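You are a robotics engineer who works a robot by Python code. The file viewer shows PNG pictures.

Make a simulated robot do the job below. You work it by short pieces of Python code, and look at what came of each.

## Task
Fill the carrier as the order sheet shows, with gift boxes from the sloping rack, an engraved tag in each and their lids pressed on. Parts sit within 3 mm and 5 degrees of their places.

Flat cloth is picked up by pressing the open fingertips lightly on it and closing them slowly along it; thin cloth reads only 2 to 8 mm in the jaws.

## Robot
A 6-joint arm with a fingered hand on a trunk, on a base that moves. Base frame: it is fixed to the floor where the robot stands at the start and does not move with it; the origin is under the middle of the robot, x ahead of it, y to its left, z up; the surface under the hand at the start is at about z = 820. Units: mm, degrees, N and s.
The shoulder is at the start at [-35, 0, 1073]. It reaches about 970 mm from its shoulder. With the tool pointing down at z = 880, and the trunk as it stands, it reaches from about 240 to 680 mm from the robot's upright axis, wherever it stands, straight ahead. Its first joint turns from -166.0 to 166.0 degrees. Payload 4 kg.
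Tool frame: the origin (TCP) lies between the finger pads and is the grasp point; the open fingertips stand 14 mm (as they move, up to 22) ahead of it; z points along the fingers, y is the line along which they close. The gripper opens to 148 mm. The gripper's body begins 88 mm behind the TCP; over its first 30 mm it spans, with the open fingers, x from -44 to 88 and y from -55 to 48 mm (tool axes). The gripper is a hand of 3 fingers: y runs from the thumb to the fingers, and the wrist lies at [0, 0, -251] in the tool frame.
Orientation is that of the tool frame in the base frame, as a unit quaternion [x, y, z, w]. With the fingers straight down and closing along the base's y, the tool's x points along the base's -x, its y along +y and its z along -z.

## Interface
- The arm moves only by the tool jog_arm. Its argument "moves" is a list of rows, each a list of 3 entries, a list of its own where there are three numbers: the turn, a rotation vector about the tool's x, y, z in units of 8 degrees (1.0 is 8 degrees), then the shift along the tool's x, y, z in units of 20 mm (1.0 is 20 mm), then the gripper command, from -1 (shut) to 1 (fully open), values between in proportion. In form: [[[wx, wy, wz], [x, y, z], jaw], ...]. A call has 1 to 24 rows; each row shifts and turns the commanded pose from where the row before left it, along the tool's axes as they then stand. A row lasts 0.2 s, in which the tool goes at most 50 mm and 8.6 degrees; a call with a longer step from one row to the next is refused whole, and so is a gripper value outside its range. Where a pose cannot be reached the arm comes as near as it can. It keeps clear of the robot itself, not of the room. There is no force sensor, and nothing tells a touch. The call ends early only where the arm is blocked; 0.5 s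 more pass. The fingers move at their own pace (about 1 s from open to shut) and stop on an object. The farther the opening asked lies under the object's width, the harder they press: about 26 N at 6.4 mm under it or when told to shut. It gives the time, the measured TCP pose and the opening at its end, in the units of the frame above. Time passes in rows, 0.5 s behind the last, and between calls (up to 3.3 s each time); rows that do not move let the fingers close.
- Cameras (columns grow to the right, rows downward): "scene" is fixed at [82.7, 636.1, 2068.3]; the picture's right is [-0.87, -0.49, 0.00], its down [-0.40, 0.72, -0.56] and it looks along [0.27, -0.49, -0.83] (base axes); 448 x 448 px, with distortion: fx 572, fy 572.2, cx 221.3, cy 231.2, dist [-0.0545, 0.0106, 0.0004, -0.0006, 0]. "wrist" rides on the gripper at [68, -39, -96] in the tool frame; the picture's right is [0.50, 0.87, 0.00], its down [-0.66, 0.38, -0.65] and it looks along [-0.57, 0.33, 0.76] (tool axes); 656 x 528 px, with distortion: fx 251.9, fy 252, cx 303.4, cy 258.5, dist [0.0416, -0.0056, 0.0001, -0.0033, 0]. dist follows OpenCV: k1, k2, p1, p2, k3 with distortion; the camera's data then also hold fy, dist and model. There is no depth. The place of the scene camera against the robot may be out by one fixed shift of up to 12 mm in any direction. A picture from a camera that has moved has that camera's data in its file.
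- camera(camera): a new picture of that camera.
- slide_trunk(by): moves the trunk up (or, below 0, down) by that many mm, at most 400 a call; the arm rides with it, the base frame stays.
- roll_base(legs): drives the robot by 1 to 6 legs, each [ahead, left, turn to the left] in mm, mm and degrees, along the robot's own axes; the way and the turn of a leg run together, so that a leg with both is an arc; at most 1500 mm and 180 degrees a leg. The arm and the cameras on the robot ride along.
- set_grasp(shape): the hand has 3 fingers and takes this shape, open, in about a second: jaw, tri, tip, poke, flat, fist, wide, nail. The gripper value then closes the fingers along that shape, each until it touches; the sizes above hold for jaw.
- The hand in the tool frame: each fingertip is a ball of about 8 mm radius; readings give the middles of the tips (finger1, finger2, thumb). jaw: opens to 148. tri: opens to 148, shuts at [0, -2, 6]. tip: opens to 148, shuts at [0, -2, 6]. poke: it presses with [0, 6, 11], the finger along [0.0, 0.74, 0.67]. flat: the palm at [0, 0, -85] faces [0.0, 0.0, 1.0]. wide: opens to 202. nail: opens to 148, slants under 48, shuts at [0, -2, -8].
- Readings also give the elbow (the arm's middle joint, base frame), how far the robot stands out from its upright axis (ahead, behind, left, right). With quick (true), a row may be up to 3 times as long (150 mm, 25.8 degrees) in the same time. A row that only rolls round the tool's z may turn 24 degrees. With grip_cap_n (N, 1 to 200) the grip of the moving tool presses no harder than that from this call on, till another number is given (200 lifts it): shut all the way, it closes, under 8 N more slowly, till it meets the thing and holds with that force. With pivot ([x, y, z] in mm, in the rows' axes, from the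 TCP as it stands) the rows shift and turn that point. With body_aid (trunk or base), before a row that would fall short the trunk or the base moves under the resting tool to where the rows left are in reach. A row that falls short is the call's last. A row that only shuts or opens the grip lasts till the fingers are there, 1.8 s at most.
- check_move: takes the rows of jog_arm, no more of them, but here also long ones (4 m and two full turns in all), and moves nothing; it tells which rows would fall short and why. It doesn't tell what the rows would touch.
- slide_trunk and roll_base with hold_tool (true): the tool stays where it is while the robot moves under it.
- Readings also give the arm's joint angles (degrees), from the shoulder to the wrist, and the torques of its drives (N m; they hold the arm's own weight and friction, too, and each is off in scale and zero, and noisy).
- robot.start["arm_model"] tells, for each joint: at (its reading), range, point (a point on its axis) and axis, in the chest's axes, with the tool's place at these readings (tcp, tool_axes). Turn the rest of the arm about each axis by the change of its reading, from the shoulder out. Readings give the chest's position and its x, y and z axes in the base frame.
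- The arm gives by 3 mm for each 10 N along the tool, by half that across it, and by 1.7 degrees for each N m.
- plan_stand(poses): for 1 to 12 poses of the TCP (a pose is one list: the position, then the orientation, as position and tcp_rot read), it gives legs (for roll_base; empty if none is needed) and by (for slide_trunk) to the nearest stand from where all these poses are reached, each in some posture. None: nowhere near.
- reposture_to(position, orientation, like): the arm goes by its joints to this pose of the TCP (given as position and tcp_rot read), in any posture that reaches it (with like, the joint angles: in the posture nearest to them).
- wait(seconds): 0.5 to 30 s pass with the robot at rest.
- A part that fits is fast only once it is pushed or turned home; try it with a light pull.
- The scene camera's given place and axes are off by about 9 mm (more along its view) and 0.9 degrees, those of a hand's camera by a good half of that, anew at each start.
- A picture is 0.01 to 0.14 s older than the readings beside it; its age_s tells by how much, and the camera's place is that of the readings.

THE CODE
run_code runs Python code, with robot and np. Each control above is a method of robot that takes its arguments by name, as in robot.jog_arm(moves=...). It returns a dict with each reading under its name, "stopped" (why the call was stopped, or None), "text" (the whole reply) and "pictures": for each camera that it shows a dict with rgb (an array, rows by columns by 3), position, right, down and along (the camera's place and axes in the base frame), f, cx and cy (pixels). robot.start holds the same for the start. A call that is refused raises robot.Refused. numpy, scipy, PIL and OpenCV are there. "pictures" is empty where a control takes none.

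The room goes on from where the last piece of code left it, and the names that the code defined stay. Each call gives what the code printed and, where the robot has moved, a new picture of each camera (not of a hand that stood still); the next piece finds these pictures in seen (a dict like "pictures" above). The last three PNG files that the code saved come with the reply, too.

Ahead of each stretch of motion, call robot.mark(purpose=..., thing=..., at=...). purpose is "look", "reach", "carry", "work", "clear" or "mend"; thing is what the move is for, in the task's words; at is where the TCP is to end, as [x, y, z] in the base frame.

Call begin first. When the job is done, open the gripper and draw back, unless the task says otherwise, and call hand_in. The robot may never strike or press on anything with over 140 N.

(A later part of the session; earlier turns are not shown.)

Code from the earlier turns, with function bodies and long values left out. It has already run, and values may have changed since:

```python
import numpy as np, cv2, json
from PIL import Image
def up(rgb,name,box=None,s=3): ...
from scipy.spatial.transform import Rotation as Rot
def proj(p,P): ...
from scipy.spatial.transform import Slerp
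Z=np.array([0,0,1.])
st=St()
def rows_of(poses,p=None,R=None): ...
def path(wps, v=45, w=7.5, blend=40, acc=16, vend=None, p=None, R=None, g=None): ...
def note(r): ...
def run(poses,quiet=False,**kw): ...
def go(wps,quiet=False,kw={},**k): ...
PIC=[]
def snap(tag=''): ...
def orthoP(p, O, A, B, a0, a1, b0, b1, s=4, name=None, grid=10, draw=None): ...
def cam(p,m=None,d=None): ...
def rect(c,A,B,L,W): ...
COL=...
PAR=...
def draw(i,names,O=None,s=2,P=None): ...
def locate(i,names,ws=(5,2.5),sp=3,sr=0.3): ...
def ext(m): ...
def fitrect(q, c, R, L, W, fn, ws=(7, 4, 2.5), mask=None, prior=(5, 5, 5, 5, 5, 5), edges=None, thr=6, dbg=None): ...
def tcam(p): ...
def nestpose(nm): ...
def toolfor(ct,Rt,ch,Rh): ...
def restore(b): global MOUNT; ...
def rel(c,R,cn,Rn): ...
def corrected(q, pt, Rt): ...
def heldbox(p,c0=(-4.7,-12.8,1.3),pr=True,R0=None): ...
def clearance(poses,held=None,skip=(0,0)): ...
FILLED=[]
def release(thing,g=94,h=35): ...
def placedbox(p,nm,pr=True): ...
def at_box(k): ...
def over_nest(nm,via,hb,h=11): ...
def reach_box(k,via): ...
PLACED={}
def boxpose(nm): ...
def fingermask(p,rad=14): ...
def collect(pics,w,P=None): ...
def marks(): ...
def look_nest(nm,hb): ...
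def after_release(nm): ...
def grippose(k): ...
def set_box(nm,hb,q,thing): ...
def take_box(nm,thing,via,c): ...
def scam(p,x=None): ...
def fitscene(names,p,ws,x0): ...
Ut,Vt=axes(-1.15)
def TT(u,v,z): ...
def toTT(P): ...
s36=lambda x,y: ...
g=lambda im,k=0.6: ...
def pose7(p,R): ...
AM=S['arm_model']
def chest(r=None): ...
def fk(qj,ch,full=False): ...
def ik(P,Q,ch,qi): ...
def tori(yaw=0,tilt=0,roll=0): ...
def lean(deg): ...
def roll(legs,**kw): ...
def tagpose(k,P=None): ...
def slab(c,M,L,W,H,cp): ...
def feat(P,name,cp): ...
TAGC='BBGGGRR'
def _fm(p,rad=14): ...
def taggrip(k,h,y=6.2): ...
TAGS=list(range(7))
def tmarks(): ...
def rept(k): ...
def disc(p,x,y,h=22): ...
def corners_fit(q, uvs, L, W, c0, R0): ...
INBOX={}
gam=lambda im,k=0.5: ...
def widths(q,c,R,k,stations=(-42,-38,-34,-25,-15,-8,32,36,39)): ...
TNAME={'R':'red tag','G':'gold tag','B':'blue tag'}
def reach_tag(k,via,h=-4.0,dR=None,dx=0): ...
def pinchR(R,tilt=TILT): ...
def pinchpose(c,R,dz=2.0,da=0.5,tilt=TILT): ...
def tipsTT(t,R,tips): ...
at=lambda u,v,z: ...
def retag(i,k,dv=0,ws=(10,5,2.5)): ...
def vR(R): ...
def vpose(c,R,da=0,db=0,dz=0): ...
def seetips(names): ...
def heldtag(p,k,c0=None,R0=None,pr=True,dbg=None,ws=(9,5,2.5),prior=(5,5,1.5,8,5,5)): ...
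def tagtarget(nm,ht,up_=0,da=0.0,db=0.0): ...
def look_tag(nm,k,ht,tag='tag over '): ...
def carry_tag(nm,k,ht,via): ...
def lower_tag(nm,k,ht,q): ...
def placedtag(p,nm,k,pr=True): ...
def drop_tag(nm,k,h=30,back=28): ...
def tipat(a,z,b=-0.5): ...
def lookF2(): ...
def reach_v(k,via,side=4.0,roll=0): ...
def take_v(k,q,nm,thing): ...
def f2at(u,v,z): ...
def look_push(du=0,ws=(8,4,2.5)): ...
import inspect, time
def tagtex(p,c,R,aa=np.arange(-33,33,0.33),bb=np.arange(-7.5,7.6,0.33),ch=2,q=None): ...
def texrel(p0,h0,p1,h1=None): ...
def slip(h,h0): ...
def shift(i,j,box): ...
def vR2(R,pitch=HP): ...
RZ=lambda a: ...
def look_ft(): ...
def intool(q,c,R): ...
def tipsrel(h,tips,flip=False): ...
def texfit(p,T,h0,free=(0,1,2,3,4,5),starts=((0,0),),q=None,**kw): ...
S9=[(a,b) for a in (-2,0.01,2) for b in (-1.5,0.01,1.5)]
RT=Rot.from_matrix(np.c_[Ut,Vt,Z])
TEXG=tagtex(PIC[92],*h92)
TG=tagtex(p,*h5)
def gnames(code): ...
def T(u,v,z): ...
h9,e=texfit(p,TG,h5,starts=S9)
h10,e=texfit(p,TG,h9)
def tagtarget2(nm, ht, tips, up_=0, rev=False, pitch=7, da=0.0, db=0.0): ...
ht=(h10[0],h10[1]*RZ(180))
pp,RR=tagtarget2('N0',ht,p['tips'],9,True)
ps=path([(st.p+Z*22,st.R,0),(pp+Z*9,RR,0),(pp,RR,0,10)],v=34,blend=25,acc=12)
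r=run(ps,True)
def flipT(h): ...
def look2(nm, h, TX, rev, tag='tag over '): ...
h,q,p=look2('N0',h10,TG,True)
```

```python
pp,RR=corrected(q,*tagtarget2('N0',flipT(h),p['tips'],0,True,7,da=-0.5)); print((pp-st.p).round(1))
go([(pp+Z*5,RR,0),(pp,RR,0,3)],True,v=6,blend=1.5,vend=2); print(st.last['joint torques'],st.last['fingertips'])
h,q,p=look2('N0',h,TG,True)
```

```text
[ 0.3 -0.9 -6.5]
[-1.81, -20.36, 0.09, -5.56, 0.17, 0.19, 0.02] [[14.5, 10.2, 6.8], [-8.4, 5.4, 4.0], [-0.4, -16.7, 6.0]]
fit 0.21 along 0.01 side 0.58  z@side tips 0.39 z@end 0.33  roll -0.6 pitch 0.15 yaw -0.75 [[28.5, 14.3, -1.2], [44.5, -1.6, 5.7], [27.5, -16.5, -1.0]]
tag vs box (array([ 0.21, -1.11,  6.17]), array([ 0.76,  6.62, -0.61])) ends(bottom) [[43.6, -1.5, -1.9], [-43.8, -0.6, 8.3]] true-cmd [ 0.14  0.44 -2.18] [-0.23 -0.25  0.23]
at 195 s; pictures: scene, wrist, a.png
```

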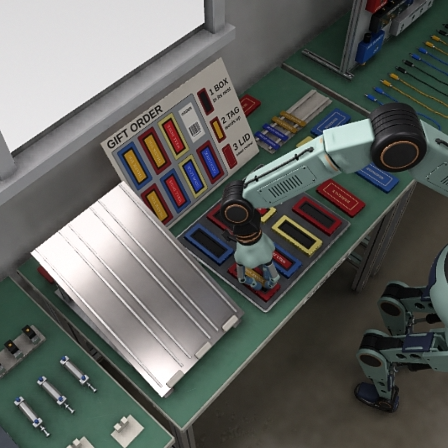

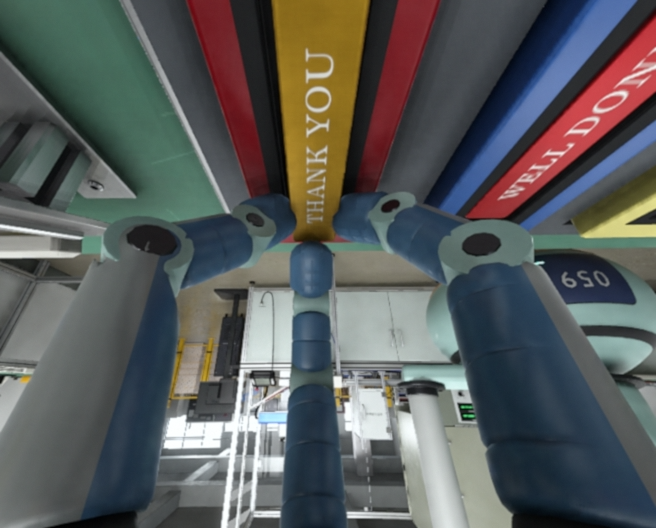

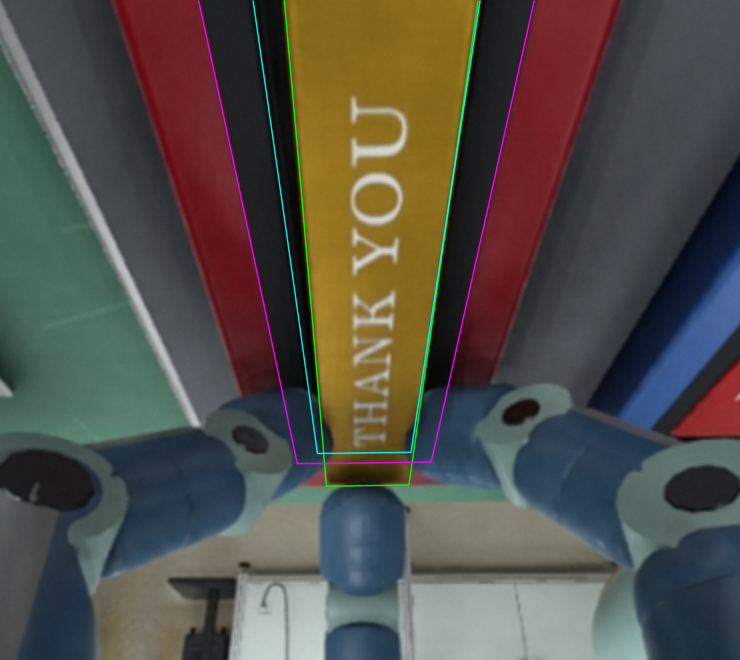

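```python
run([(st.p+Vt*0.9-Z*1.0,st.R,0),(st.p+Vt*0.9-Z*1.0,st.R,0)],True)
def after_drop(nm,k):
    p=snap('tag in '+nm); p['filled']=list(FILLED); q=locate(len(PIC)-1,marks(),sp=1.5,sr=0.2); INBOX[nm]=k
    if k in TAGS: TAGS.remove(k)
    c_,R_=placedbox(p,nm); d,a=rel(c_,R_,*nestpose(nm))
    if np.abs(d[:2]-PLACED[nm][:2]).max()<1.5: PLACED[nm]=(d[0],d[1],a[2])
    c,R=boxpose(nm); M=R.as_matrix(); qq=dict(q); qq['rgb']=gam(q['rgb'],0.6); orthoP(qq,c,M[:,0],M[:,1],-58,58,-24,24,7,'a.png',grid=5); print('cam',R.inv().apply(q['position']-c).round())
    return placedtag(p,nm,k)
e=st.p+Z*34+Ut*28; Re=RZ(12)*vR2(RT*RZ(180),2)
robot.mark(purpose='clear',thing='gold tag',at=e.round().tolist())
run([(st.p,st.R,36)]+path([(st.p+Z*12,st.R,36,12),(e,Re,44,20)],g=36,vend=12),True)
after_drop('N0',4)
```

```text
N0 box vs nest (array([-1.06, -1.42,  0.13]), array([ 0.06, -0.19, -0.25])) [(0, 8, 0.03), (1, 24, 0.03), (2, 8, 0.03), (3, 24, 0.07)]
cam [ 64.  19. 135.]
N0 tag vs box [ 0.55 -1.01 -2.26] [-0.05 -0.25 -0.62] [(0, 6, 0.05), (1, 22, 0.06), (2, 6, 0.06), (3, 22, 0.12)]
at 199 s; pictures: scene, wrist, a.png
```

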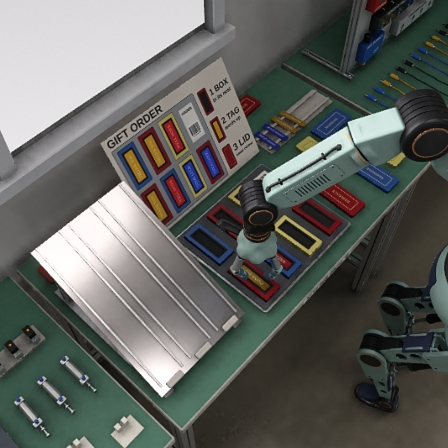

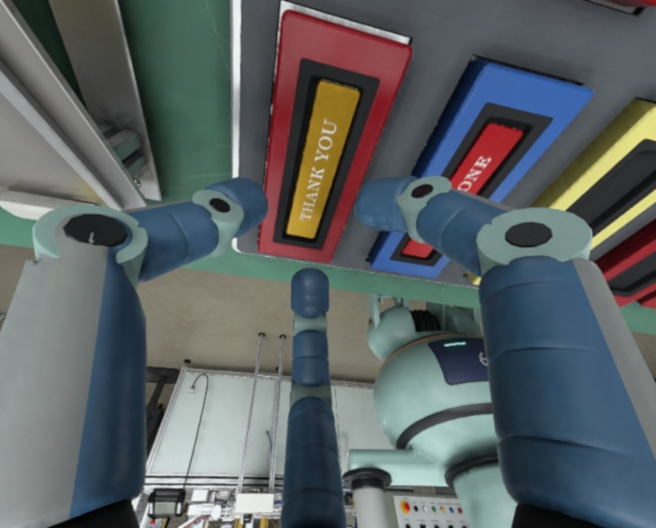

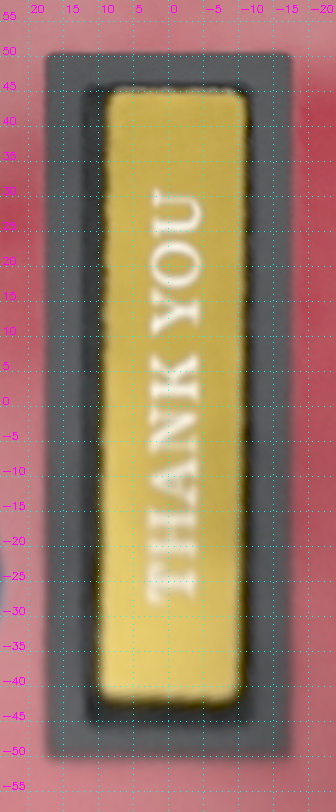

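```python
TAGS.append(4); q_=cam(PIC[91]); TAGS.remove(4)
h0=intool(q_,*tagpose(4)); h_,e_=texfit(PIC[91],TEXG,h0,free=(0,1,2,5),starts=S9); print(slip(h_,h0),e_)
TEX={'G':TEXG}
def gpose(k,up_=0.0,back=0.0,db=-1.0):
    c,R=tagpose(k); return c+R.apply([PAR['railu']+20.0-PAR['tu%d'%k]+back,db,5.3+up_]),vR2(R)
def gopen(k): return 2*max(PAR['tu%d'%k]+44-PAR['railu']+7.5-24.3,25.5)-16
def plan_reach(k,via,w=8.3):
    g=gopen(k); pp,RR=gpose(k,13,6.5,-1.0-max(0,0.866*(g/2+8)-22.5)); 
    return path([(a,b,g) for a,b in via]+[(pp+Z*32,RR,g),(pp,RR,g,14)],blend=35,w=w,vend=3),pp
Rn=vR2(RT)
ps,pp=plan_reach(3,[(TT(400,-120,915),RZ(-110)*Rn),(TT(540,-350,912),RZ(-35)*Rn)]); print(len(ps),gopen(3))
print(robot.check_move(moves=rows_of(ps[1::2]+ps[-1:]))['text'])
for p_,R_,g_ in ps: print(toTT(p_).round(0),toTT(p_+R_.apply([88,-55,-88])).round(0),end=' | ')
```

```text
along -0.03 side 0.10  z@side tips 0.22 z@end 0.22  roll 0.0 pitch 0.00 yaw -0.14 0.14
24 37.43035228328895
every row is in reach
fingertips at the last pose, as now bent (base frame): [[511.0, -552.0, 846.0], [549.0, -586.0, 849.0], [500.0, -602.0, 846.0]]
[337.  57. 900.] [439.  90. 984.] | [346.  32. 902.] [442.  78. 986.] | [355.   6. 904.] [445.  65. 988.] | [365. -21. 907.] [445.  51. 990.] | [374. -48. 909.] [444.  35. 991.] | [384. -75. 911.] [441.  17. 993.] | [ 394. -102.  913.] [437.  -2. 995.] | [ 406. -128.  914.] [435. -23. 996.] | [ 420. -153.  915.] [434. -45. 996.] | [ 435. -178.  914.] [434. -69. 996.] | [ 451. -203.  914.] [434. -96. 995.] | [ 466. -229.  914.] [ 434. -125.  995.] | [ 481. -254.  913.] [ 434. -155.  995.] | [ 497. -279.  913.] [ 436. -188.  994.] | [ 512. -304.  913.] [ 439. -223.  994.] | [ 528. -329.  912.] [ 444. -259.  994.] | [ 545. -352.  910.] [ 453. -295.  991.] | [ 566.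 -373.  905.] [ 467. -330.  987.] | [ 589. -394.  899.] [ 484. -365.  981.] | [ 612. -414.  894.] [ 503. -400.  975.] | [ 634. -433.  888.] [ 525. -435.  969.] | [ 641. -440.  877.] [ 533. -447.  958.] | [ 642. -440.  863.] [ 533. -448.  945.] | [ 642. -440.  854.] [ 533. -448.  936.] |
at 199 s; pictures: scene, wrist
```

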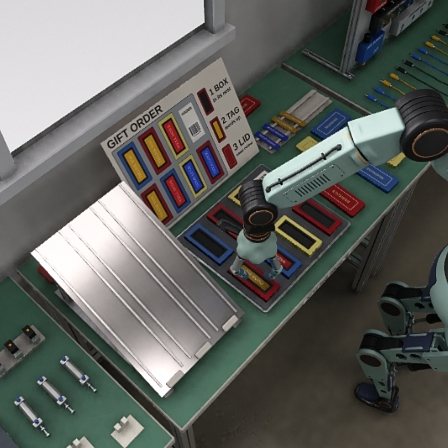

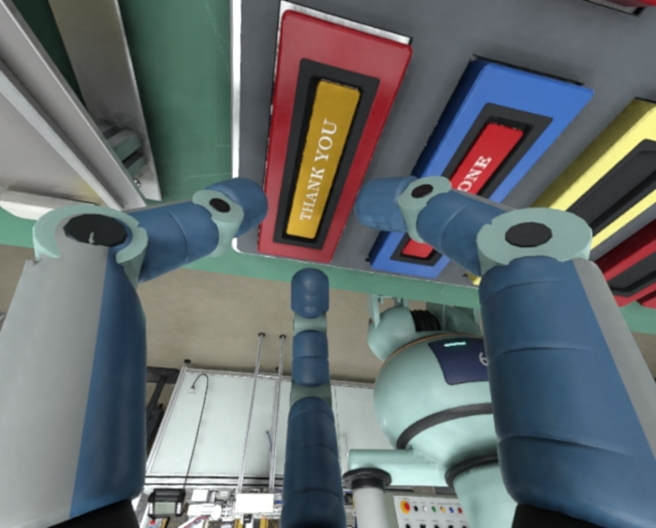

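```python
def look_hold(k,tag='v at'):
    p=snap(tag); q=locate(len(PIC)-1,tmarks(),sp=1.5,sr=0.15); retag(len(PIC)-1,k,ws=(6,2.5)); c,R=tagpose(k); h=intool(q,c,R); col=TAGC[k]
    if col in TEX:
        h2,e=texfit(p,TEX[col],h,free=(0,1,2,5),starts=S9); print('text',slip(h2,h),e)
        if e<0.45: h=(0.5*(h[0]+h2[0]),h[1])
    print('tips in tag',tipsrel(h,p['tips']),'TCP-rail',round(toTT(q['t'])[0]-PAR['railu'],1),'rot err',(q['R']*vR2(R).inv()).as_rotvec(degrees=True).round(2),'true-cmd',(q['t']-st.p).round(2))
    up(p['rgb'],'a.png',(160,0,470,330),3.0); return p,q,h
robot.mark(purpose='reach',thing='gold tag',at=gpose(3)[0].round().tolist())
r=run(ps); p,q,h=look_hold(3)
```

```text
t 203.7 stop None uvz [ 632.  -452.5  852.8] err [-0.7  0.7 -1.2] [-0.05  0.16  0.06] w 37.1 tips [[23.4, 12.2, 6.4], [-23.0, 14.4, 5.1], [-0.5, -26.8, 6.8]] q [22.9, 55.3, 0.0, 48.4, 4.7, 64.1, -72.7] tq [1.76, -24.2, 0.08, -6.72, 0.0, -0.14, 0.05]
3 [ 614.42 -439.66  835.76] 4.18 [(0, 5, 0.17), (2, 5, 0.05)]
text along 0.01 side 4.07  z@side tips 0.22 z@end 0.22  roll 0.0 pitch 0.00 yaw -0.12 0.18
tips in tag [[13.7, 17.5, 10.2], [53.9, -5.3, 13.9], [13.1, -28.2, 9.9]] TCP-rail 25.9 rot err [-0.06  0.18 -2.21] true-cmd [-0.8  -0.41 -0.76]
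at 204 s; pictures: scene, wrist, a.png
```

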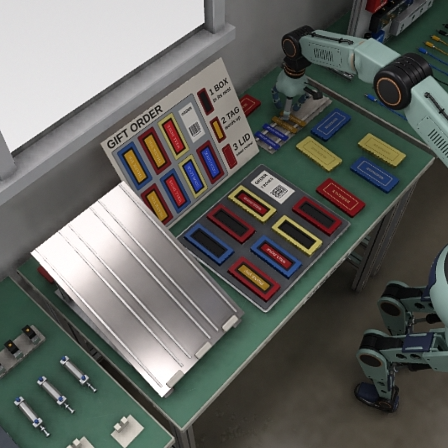

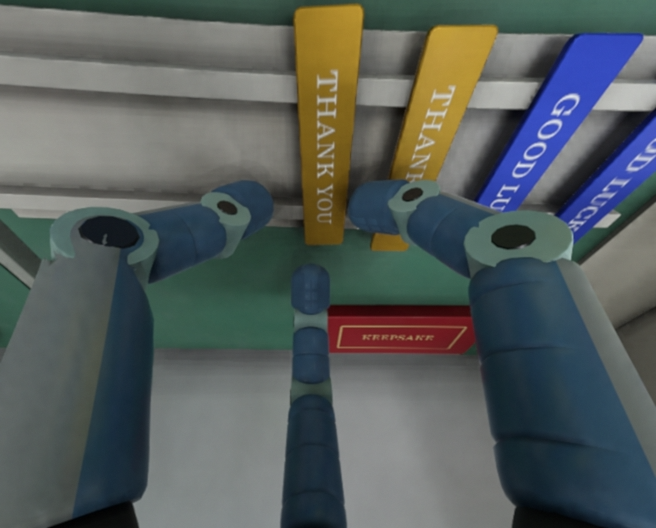

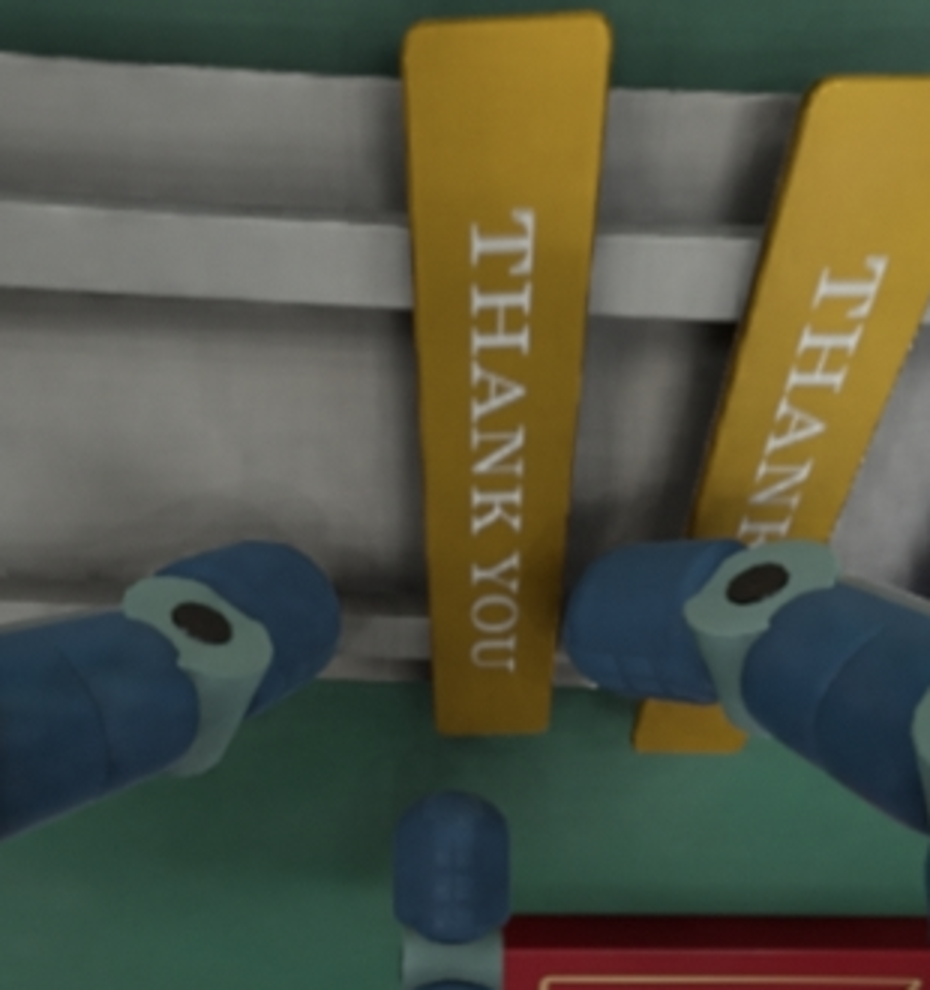

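```python
i=len(PIC)-1
retag(i,3,dv=4); q=locate(i,tmarks(),sp=1.5,sr=0.15)
for k in TAGS: retag(i,k,ws=(8,5,2.5))
p,q,h=look_hold(3)
orthoP(q,Z*PAR['tz'],Ut,Vt,560,680,-480,-290,5,'a.png',grid=10);
```

```text
3 [ 614.15 -435.69  835.74] 4.26 [(0, 6, 0.16), (1, 22, 0.31), (2, 3, 0.17), (3, 13, 0.23)]
0 [ 614.84 -313.33  835.74] -2.07 [(1, 11, 0.1), (3, 10, 0.18)]
1 [ 618.38 -355.74  835.72] 0.46 [(1, 15, 0.25), (2, 6, 0.06), (3, 16, 0.21)]
2 [ 617.2  -398.2   835.72] 0.93 [(1, 12, 0.22), (2, 6, 0.11), (3, 12, 0.14)]
3 [ 614.14 -435.68  835.73] 4.29 [(0, 6, 0.12), (1, 22, 0.3), (2, 3, 0.14), (3, 14, 0.2)]
3 [ 614.13 -435.68  835.72] 4.28 [(0, 6, 0.11), (1, 22, 0.32), (3, 14, 0.21)]
text along 0.03 side 0.10  z@side tips 0.09 z@end 0.09  roll -0.0 pitch 0.00 yaw -0.20 0.18
tips in tag [[13.7, 15.5, 10.2], [53.9, -7.4, 13.8], [13.1, -30.2, 9.9]] TCP-rail 25.9 rot err [-0.    0.22 -2.29] true-cmd [-0.76 -0.4  -0.89]
at 204 s; pictures: a.png
```

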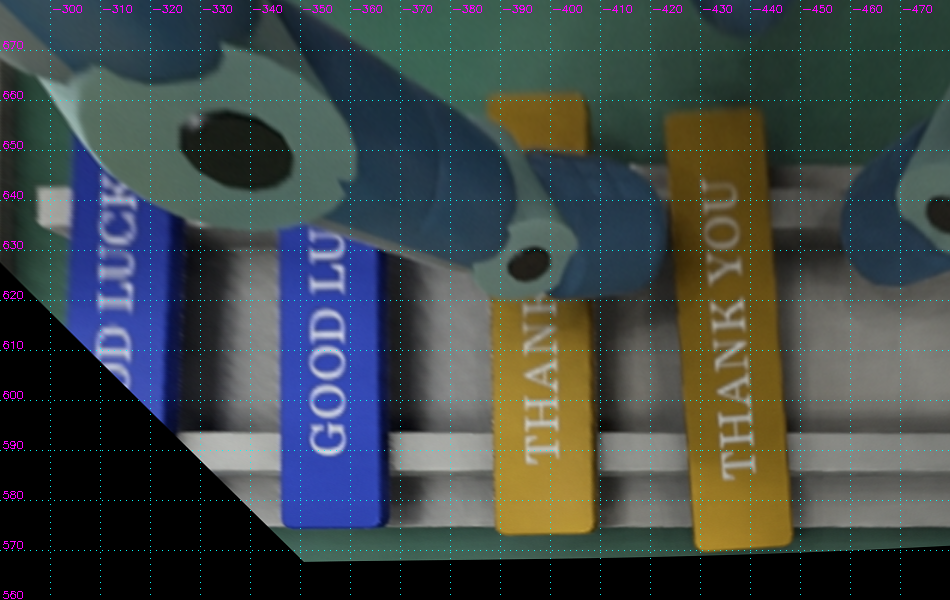

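```python
def descend(k,q,left=16.8):
    g=st.g; r_=g/2+8; db=min(left-0.866*r_,-0.5)
    a,Ra=corrected(q,*gpose(k,5.5,4.3,db)); b,Rb=corrected(q,*gpose(k,0.3,1.0,db)); c_,Rc_=corrected(q,*gpose(k,0,0,-0.5))
    ps=path([(a,Ra,g,6),(b,Rb,g,4)],blend=2,vend=3)+[((b+c_)/2,Rc_,(g+24)/2-1),(c_,Rc_,24)]
    run(ps,True); p=snap('v low'); q=locate(len(PIC)-1,['t%d'%j for j in TAGS if j!=k]+['railF','railN'],sp=1.5,sr=0.15)
    return refit(p,q,k)
def refit(p,q,k):
    c,R=tagpose(k); col=TAGC[k]; c=c+R.apply([toTT(q['t'])[0]+16.5-44-PAR['tu%d'%k],0,0]); m=_fm(p,11)
    e=proj(q,[c+R.apply([44,0,0])])[0].astype(int); m[max(e[1]-14,0):e[1]+10,e[0]-22:e[0]+22]=0
    c,R,info=fitrect(q,c,R,88,19.94,COL[col],mask=m,prior=(5,5,0.1,0.1,0.1,5),ws=(10,6,2.5)); h=intool(q,c,R); print(toTT(c).round(1),info)
    h2,e=texfit(p,TEX[col],h,free=(0,1,2,5),starts=S9); print('text',slip(h2,h),e); assert e<0.45
    h=(0.35*h[0]+0.65*h2[0],h2[1])
    print('tips in tag',tipsrel(h,p['tips']),'nominal',tipsrel(h,[[15,8.7,6],[-14.5,8.3,6],[0,-18.5,6]]),'TCP-rail',round(toTT(q['t'])[0]-PAR['railu'],1),'true-cmd',(q['t']-st.p).round(2))
    up(p['rgb'],'a.png',(160,0,470,330),3.0); return p,q,h
p,q,h=descend(3,q)
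```

```text
[ 605.8 -436.8  835.7] [(0, 6, 0.17), (1, 15, 0.37), (3, 14, 0.28)]
text along -0.15 side 0.05  z@side tips 0.19 z@end 0.19  roll -0.0 pitch 0.00 yaw -0.05 0.13
tips in tag [[20.1, 16.0, 0.3], [49.0, -0.4, 1.7], [19.8, -17.9, -1.6]] nominal [[21.5, 14.3, -1.2], [46.6, -1.2, 0.3], [20.4, -16.7, -1.2]] TCP-rail 19.9 true-cmd [-0.94 -0.77 -0.82]
at 205 s; pictures: scene, wrist, a.png
```

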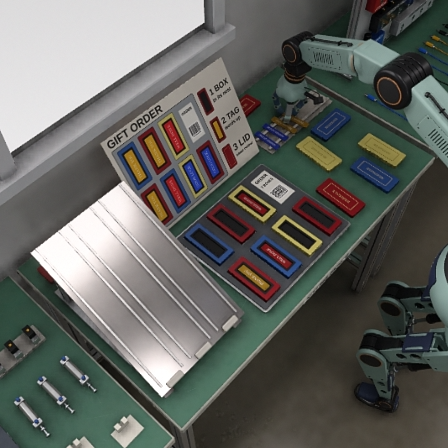

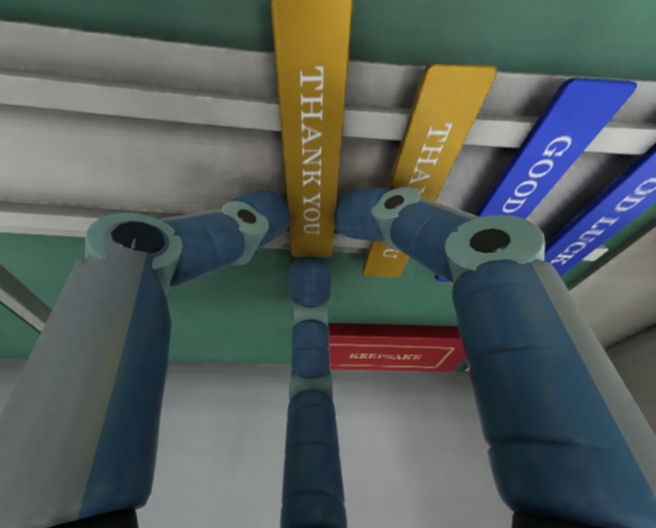

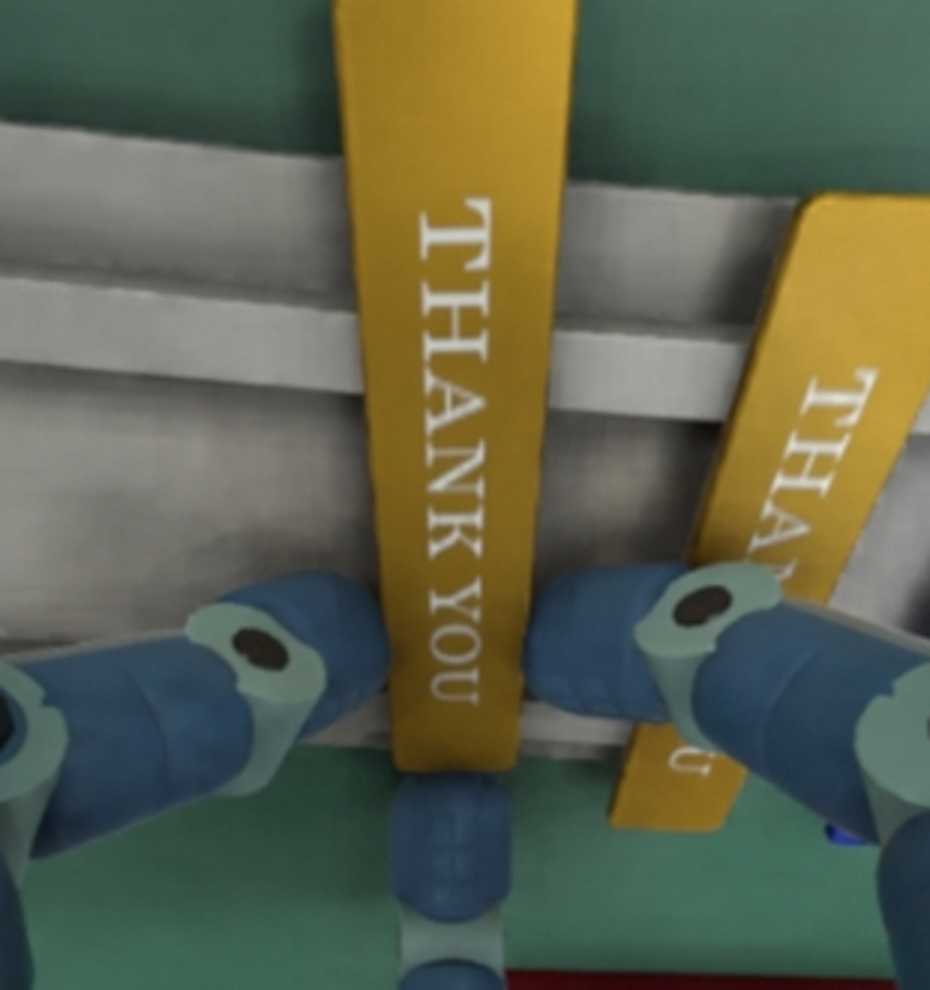

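```python
NOM=[[15,8.7,6],[-14.5,8.3,6],[0,-18.5,6]]
def grip_lift(k,h,nm,thing):
    r=run([(st.p,st.R,0)],True,grip_cap_n=5); p=snap('tag grip'); h1,e=texfit(p,TEX[TAGC[k]],(h[0]+h[1].apply([-2,0,0]),h[1]),starts=S9)
    print('shut',e,slip(h1,h),tipsrel(h1,p['tips']),tipsrel(h1,NOM)); up(p['rgb'],'a.png',(160,0,470,330),3.0); assert e<0.45 and max(t[2] for t in tipsrel(h1,NOM)[::2])<0.3
    TG=tagtex(p,*h1)
    robot.mark(purpose='carry',thing=thing,at=(boxpose(nm)[0]+Ut*32+Z*14).round().tolist())
    r=run([(st.p+Z*z,st.R,0) for z in (2,7,14)],True)
    p=snap('tag lift'); h2,e=texfit(p,TG,h1,starts=S9); print('lift',e,slip(h2,h1),tipsrel(h2,p['tips']),tipsrel(h2,NOM)); up(p['rgb'],'a.png',(160,0,470,330),3.0)
    return h2,TG,p
h,TG,p=grip_lift(3,h,'F0','gold tag')
```

```text
shut 0.11 along -1.59 side 0.26  z@side tips 0.46 z@end -0.25  roll 0.2 pitch 1.85 yaw -0.67 [[22.8, 16.2, -1.2], [48.2, -1.1, 2.1], [22.5, -16.5, -0.8]] [[23.0, 14.3, -1.7], [48.2, -0.9, 0.6], [22.2, -16.7, -1.6]]
lift 0.12 along 0.53 side -0.43  z@side tips -0.05 z@end -2.46  roll 0.6 pitch 6.27 yaw 0.27 [[22.1, 15.3, -0.4], [48.0, 0.3, 4.3], [21.1, -17.0, -1.3]] [[22.9, 14.6, -1.7], [47.5, -0.7, 3.5], [21.9, -16.4, -1.4]]
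at 207 s; pictures: scene, wrist, a.png
```

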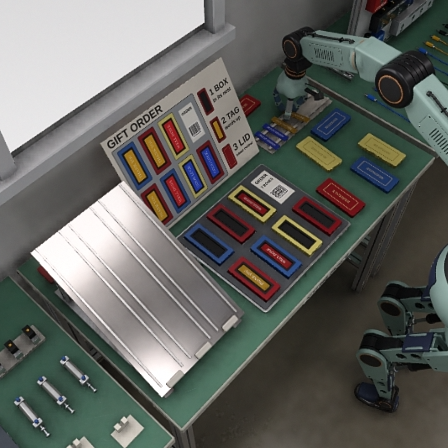

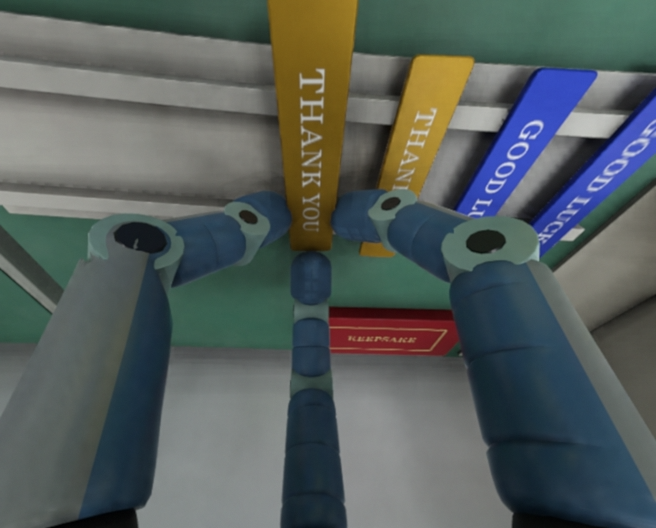

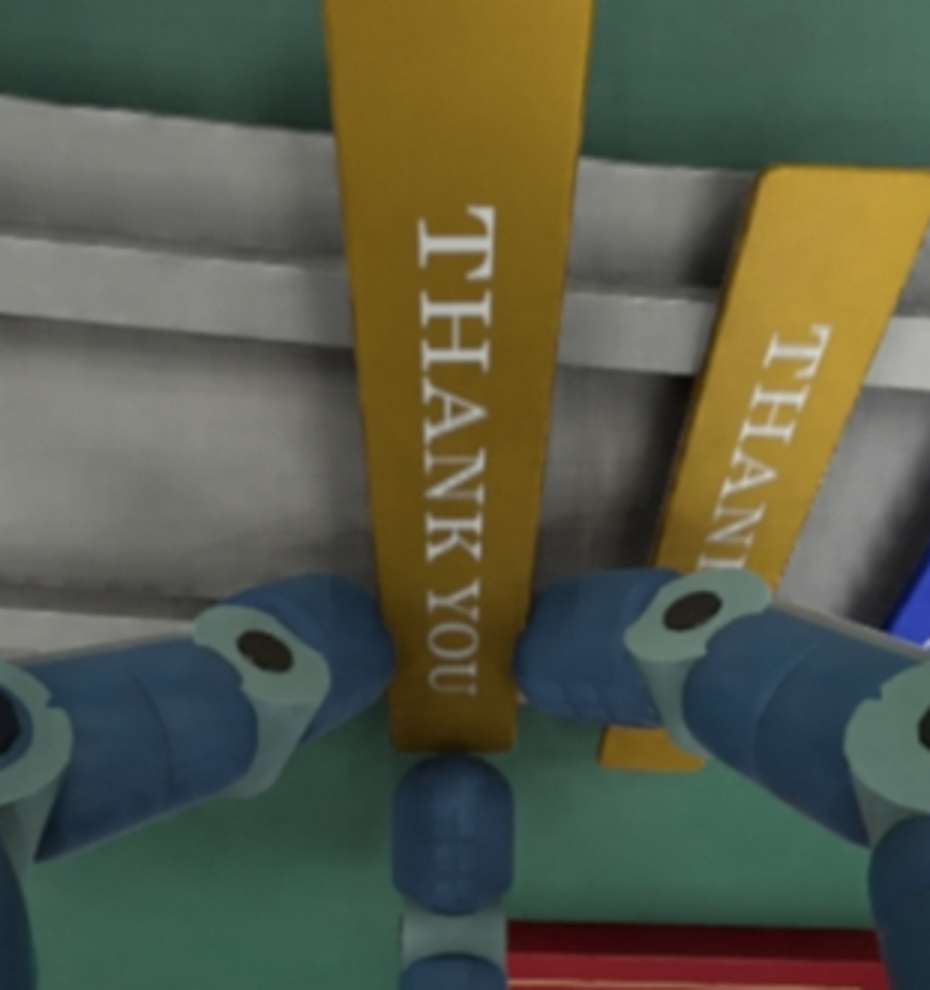

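```python
def carry2(nm,h,tips,via,up_=9):
    pp,RR=tagtarget2(nm,h,tips,up_); sl=Slerp([0,1],Rot.concatenate([st.R,RR])); n=len(via)
    ps=path([(v_,sl([0.35*j/max(n-1,1)])[0],0) for j,v_ in enumerate(via)]+[(pp+Z*18,RR,0),(pp,RR,0,12)],v=44,blend=50,acc=12)
    t_=robot.check_move(moves=rows_of(ps[:24]))['text']; assert t_.startswith('every row'),t_
    r=run(ps,True); print(len(ps),r['fingertips'],r['joint angles'])
carry2('F0',h,p['tips'],[TT(612,-425,884),TT(525,-300,894)])
h,q,p=look2('F0',h,TG,False)
```

```text
17 [[15.7, 9.0, 4.5], [-13.8, 8.7, 4.0], [0.4, -19.4, 5.7]] [-26.5, 46.0, 0.0, 67.2, -22.8, 46.6, -6.3]
fit 0.2 along -0.06 side -0.23  z@side tips -0.26 z@end -0.37  roll 0.0 pitch 0.28 yaw 0.61 [[22.4, 15.2, -0.1], [46.8, -0.2, 5.8], [21.0, -17.0, -1.0]]
tag vs box (array([-0.96, -0.54, 13.48]), array([ 0.  , -6.33,  0.95])) ends(bottom) [[43.1, 0.2, 15.3], [-44.4, -1.3, 5.6]] true-cmd [-0.86  0.07 -2.76] [0.09 0.39 0.34]
at 211 s; pictures: scene, wrist, a.png
```

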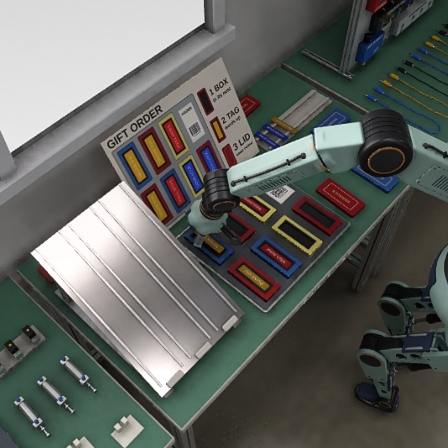

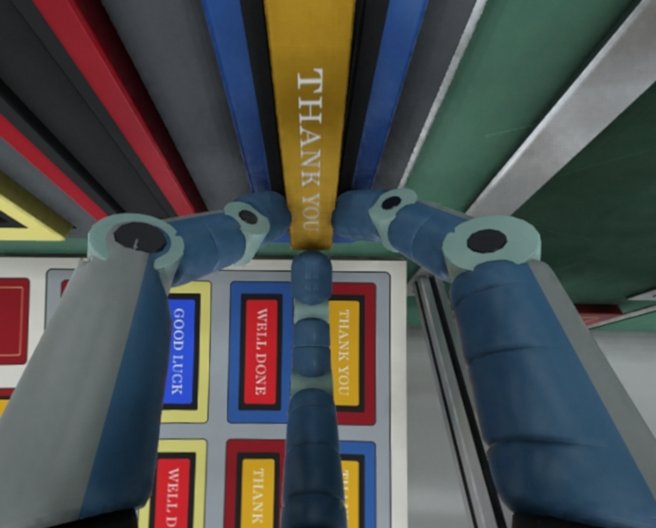

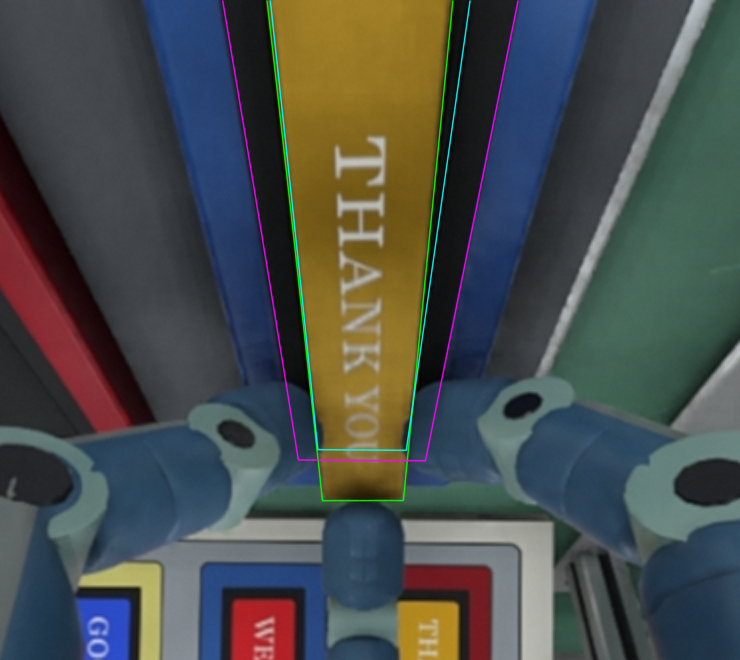

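```python
for i in (82,83,94,len(PIC)-1):
    pi=PIC[i]
    if 'd' not in pi: pi['filled']=list(FILLED); locate(i,marks(),sp=1.5,sr=0.2)
    qi=cam(pi); print(i,pi['tag'],'true-cmd',toTT(qi['t']-pi['cp']).round(2),'read-cmd',toTT(pi['tp']-pi['cp']).round(2),'T0-cmd',toTT(pi['T0'][0]-pi['cp']).round(2),'d',pi['d'].round(2))
c,R=boxpose('F0'); M=R.as_matrix(); qq=dict(q); qq['rgb']=gam(q['rgb'],0.6); orthoP(qq,c,M[:,0],M[:,1],-30,90,-130,50,6,'a.png',grid=0)
Image.fromarray(draw(len(PIC)-1,marks())).save('b.png')
```

```text
82 tag over N1 true-cmd [-0.88 -0.31 -1.56] read-cmd [-0.32  0.36 -2.43] T0-cmd [-0.67 -0.18 -1.7 ] d [-0.24 -0.08  0.14  0.08 -0.09  0.11]
83 tag over N1 true-cmd [-1.05 -0.57 -0.83] read-cmd [ 0.4  -1.44  0.12] T0-cmd [-0.17 -1.04 -0.17] d [-0.74  0.66 -0.66  0.01 -0.04  0.15]
94 tag over F0 true-cmd [-1.66 -1.8  -0.24] read-cmd [-0.77 -0.51 -1.37] T0-cmd [-0.56 -0.22 -0.88] d [-1.45 -1.28  0.64 -0.07  0.07  0.06]
114 tag over F0 true-cmd [-0.86 -0.14 -2.76] read-cmd [-1.03  0.46 -3.33] T0-cmd [-0.44  0.32 -3.49] d [-0.51 -0.34  0.73 -0.01  0.03  0.04]
at 211 s; pictures: a.png, b.png
```

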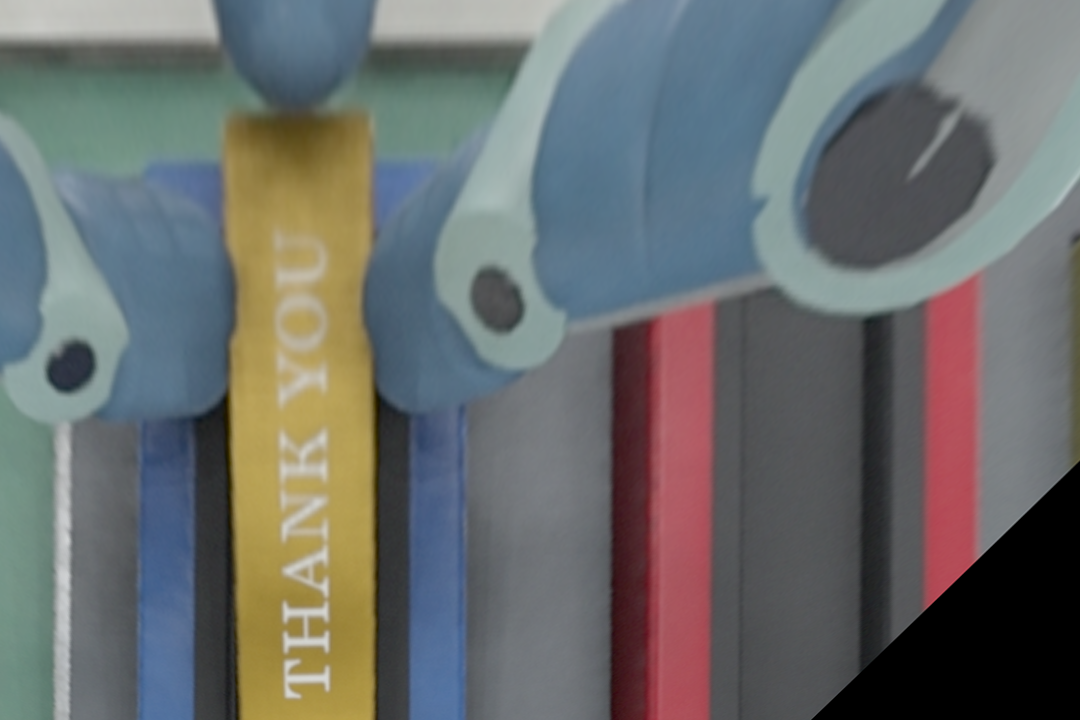

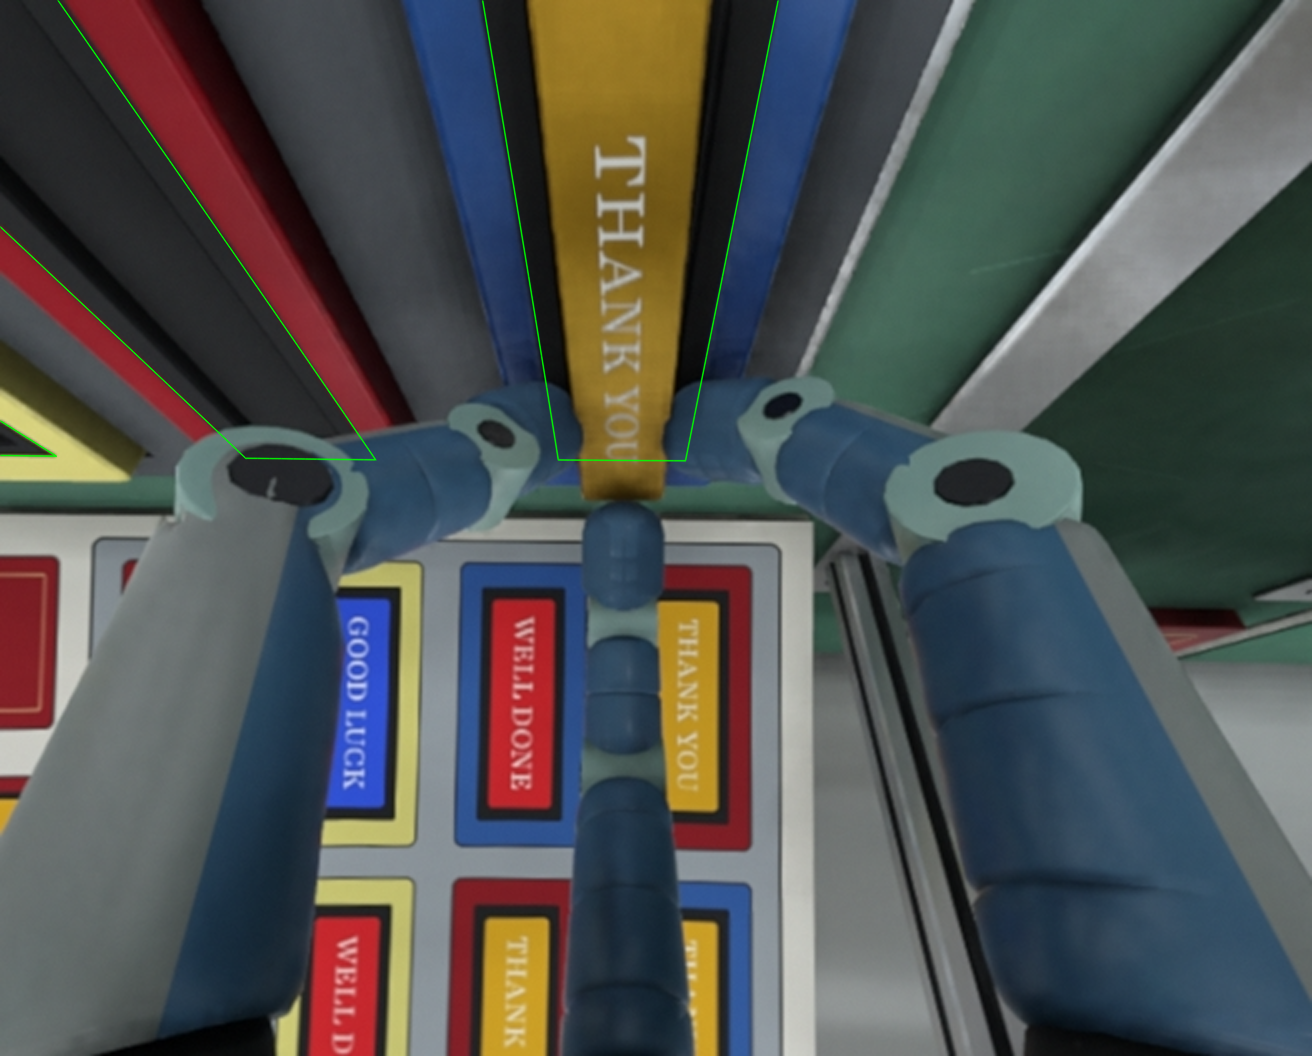

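```python
def lower2(nm,h,q,p,TG,da=-0.3,extra=0.8):
    pp,RR=corrected(q,*tagtarget2(nm,h,p['tips'],0,False,7.5,da=da)); pp=pp-Z*extra; print((pp-st.p).round(1))
    go([(pp+Z*5,RR,0),(pp,RR,0,3)],True,v=6,blend=1.5,vend=2); print(st.last['joint torques'],st.last['fingertips'])
    return look2(nm,h,TG,False)
h,q,p=lower2('F0',h,q,p,TG)
```

```text
[ 0.5 -0.1 -6.9]
[-1.45, -20.76, 0.11, -6.34, -0.17, -0.3, 0.07] [[15.7, 9.0, 4.5], [-13.8, 8.7, 4.0], [0.4, -19.4, 5.7]]
fit 0.2 along 0.02 side 0.04  z@side tips 0.02 z@end 0.01  roll -0.2 pitch 0.02 yaw -0.01 [[22.3, 15.2, -0.1], [46.8, -0.3, 5.8], [20.9, -17.0, -1.1]]
tag vs box (array([-0.24, -0.54,  7.25]), array([-0.21, -7.75, -0.03])) ends(bottom) [[43.8, -0.6, 10.2], [-43.4, -0.5, -1.7]] true-cmd [-1.01 -0.49 -1.37] [-0.01  0.13  0.34]
at 211 s; pictures: scene, wrist, a.png
```

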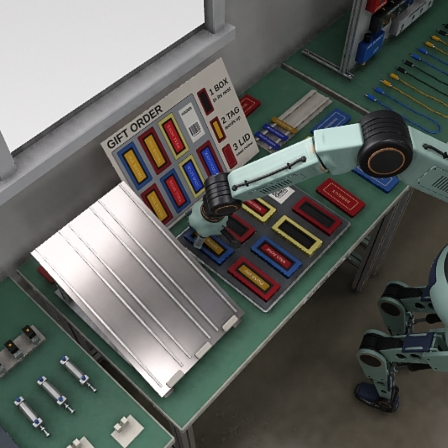

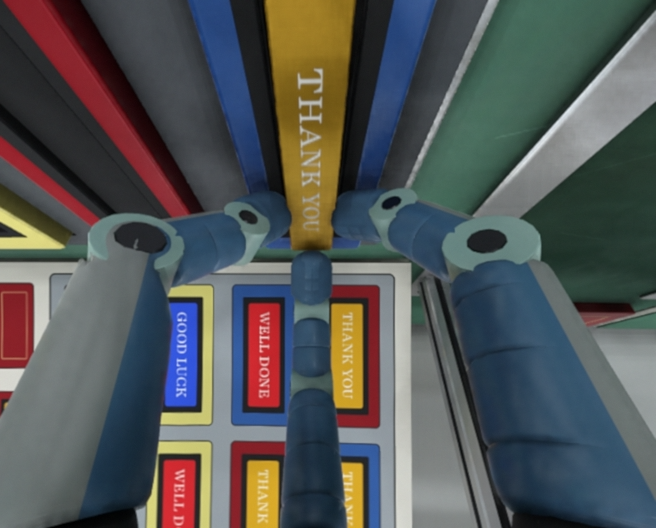

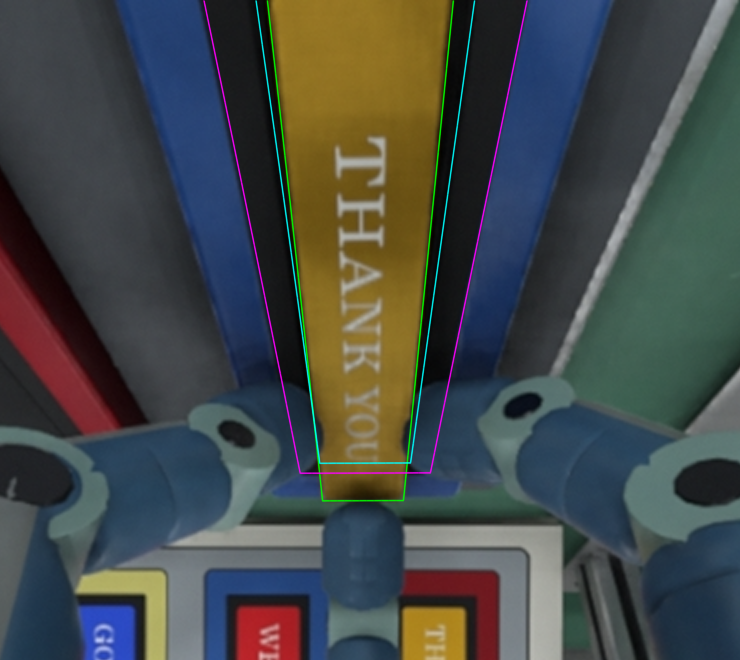

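```python
def drop2(nm,k,dv=0.0,dz=1.0,du=0.0,side=-12,g2=40):
    pn=st.p+Vt*dv-Z*dz+Ut*du; run([(pn,st.R,0),(pn,st.R,0)],True)
    e=st.p+Z*32-Ut*26+Vt*side; Re=vR2(RT,4); robot.mark(purpose='clear',thing=TNAME[TAGC[k]],at=e.round().tolist())
    run([(st.p,st.R,36)]+path([(st.p+Z*12,st.R,36,12),(e,Re,g2,20)],g=36,vend=12),True)
    return after_drop(nm,k)
drop2('F0',3,0.5,1.0,-0.2)
```

```text
F0 box vs nest (array([-0.75, -0.97,  1.28]), array([-0.27,  0.69,  0.04])) [(0, 8, 0.02), (1, 24, 0.06), (2, 8, 0.02), (3, 11, 0.05)]
cam [-69. -14. 131.]
F0 tag vs box [ 0.08  1.2  -1.78] [-0.17  0.03 -0.85] [(0, 6, 0.08), (1, 22, 0.11), (2, 6, 0.17), (3, 11, 0.1)]
at 214 s; pictures: scene, wrist, a.png
```

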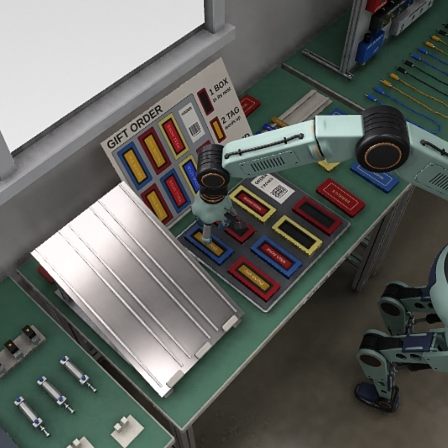

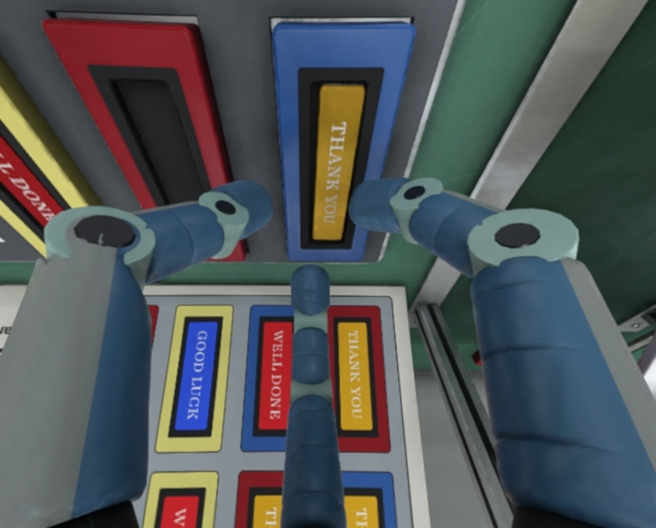

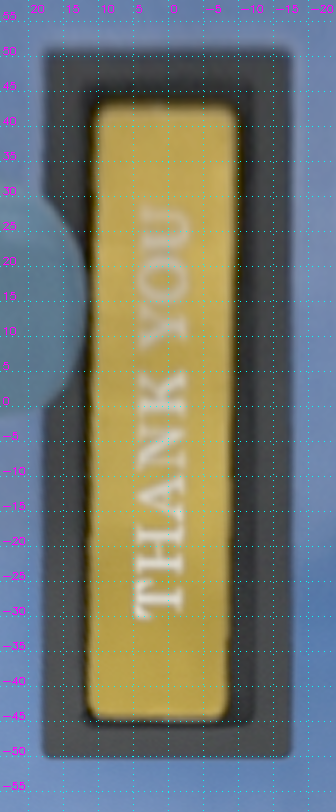

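```python
def refresh(k):
    i=max(j for j,p_ in enumerate(PIC) if p_['tag']=='tag lift'); locate(i,['t%d'%j for j in TAGS if j!=k]+['railF','railN'],sp=1.0,sr=0.15); retag(i,k,ws=(12,6,2.5))
def reach2(k,via):
    ps,pp=plan_reach(k,via); t_=robot.check_move(moves=rows_of(ps[:24]))['text']; assert t_.startswith('every row'),t_
    robot.mark(purpose='reach',thing=TNAME[TAGC[k]],at=gpose(k)[0].round().tolist()); run(ps,True); print(len(ps),st.g)
    return look_hold(k)
refresh(2)
p,q,h=reach2(2,[(TT(520,-300,900),vR2(RT))])
for k in TAGS: retag(len(PIC)-1,k,ws=(8,5,2.5))
```

```text
2 [ 617.03 -396.24  835.72] 1.32 [(1, 12, 0.4), (2, 6, 0.15), (3, 12, 0.24)]
16 41.91300635497296
2 [ 617.03 -396.22  835.76] 1.61 [(0, 6, 0.17), (1, 22, 0.31), (2, 6, 0.11), (3, 15, 0.19)]
text along 0.07 side 0.12  z@side tips 0.31 z@end 0.31  roll -0.0 pitch -0.00 yaw -0.06 0.18
tips in tag [[9.0, 18.7, 11.4], [52.6, -5.7, 13.5], [9.8, -30.4, 9.7]] TCP-rail 25.6 rot err [ 0.09  0.4  -0.16] true-cmd [-1.27 -0.9  -0.51]
0 [ 614.87 -313.3   835.72] -1.94 [(1, 15, 0.16), (2, 4, 0.11), (3, 17, 0.19)]
1 [ 618.38 -355.69  835.72] 0.57 [(1, 11, 0.29), (2, 6, 0.1), (3, 11, 0.28)]
2 [ 617.04 -396.22  835.76] 1.62 [(0, 6, 0.19), (1, 22, 0.32), (2, 6, 0.11), (3, 15, 0.21)]
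at 218 s; pictures: scene, wrist, a.png
```

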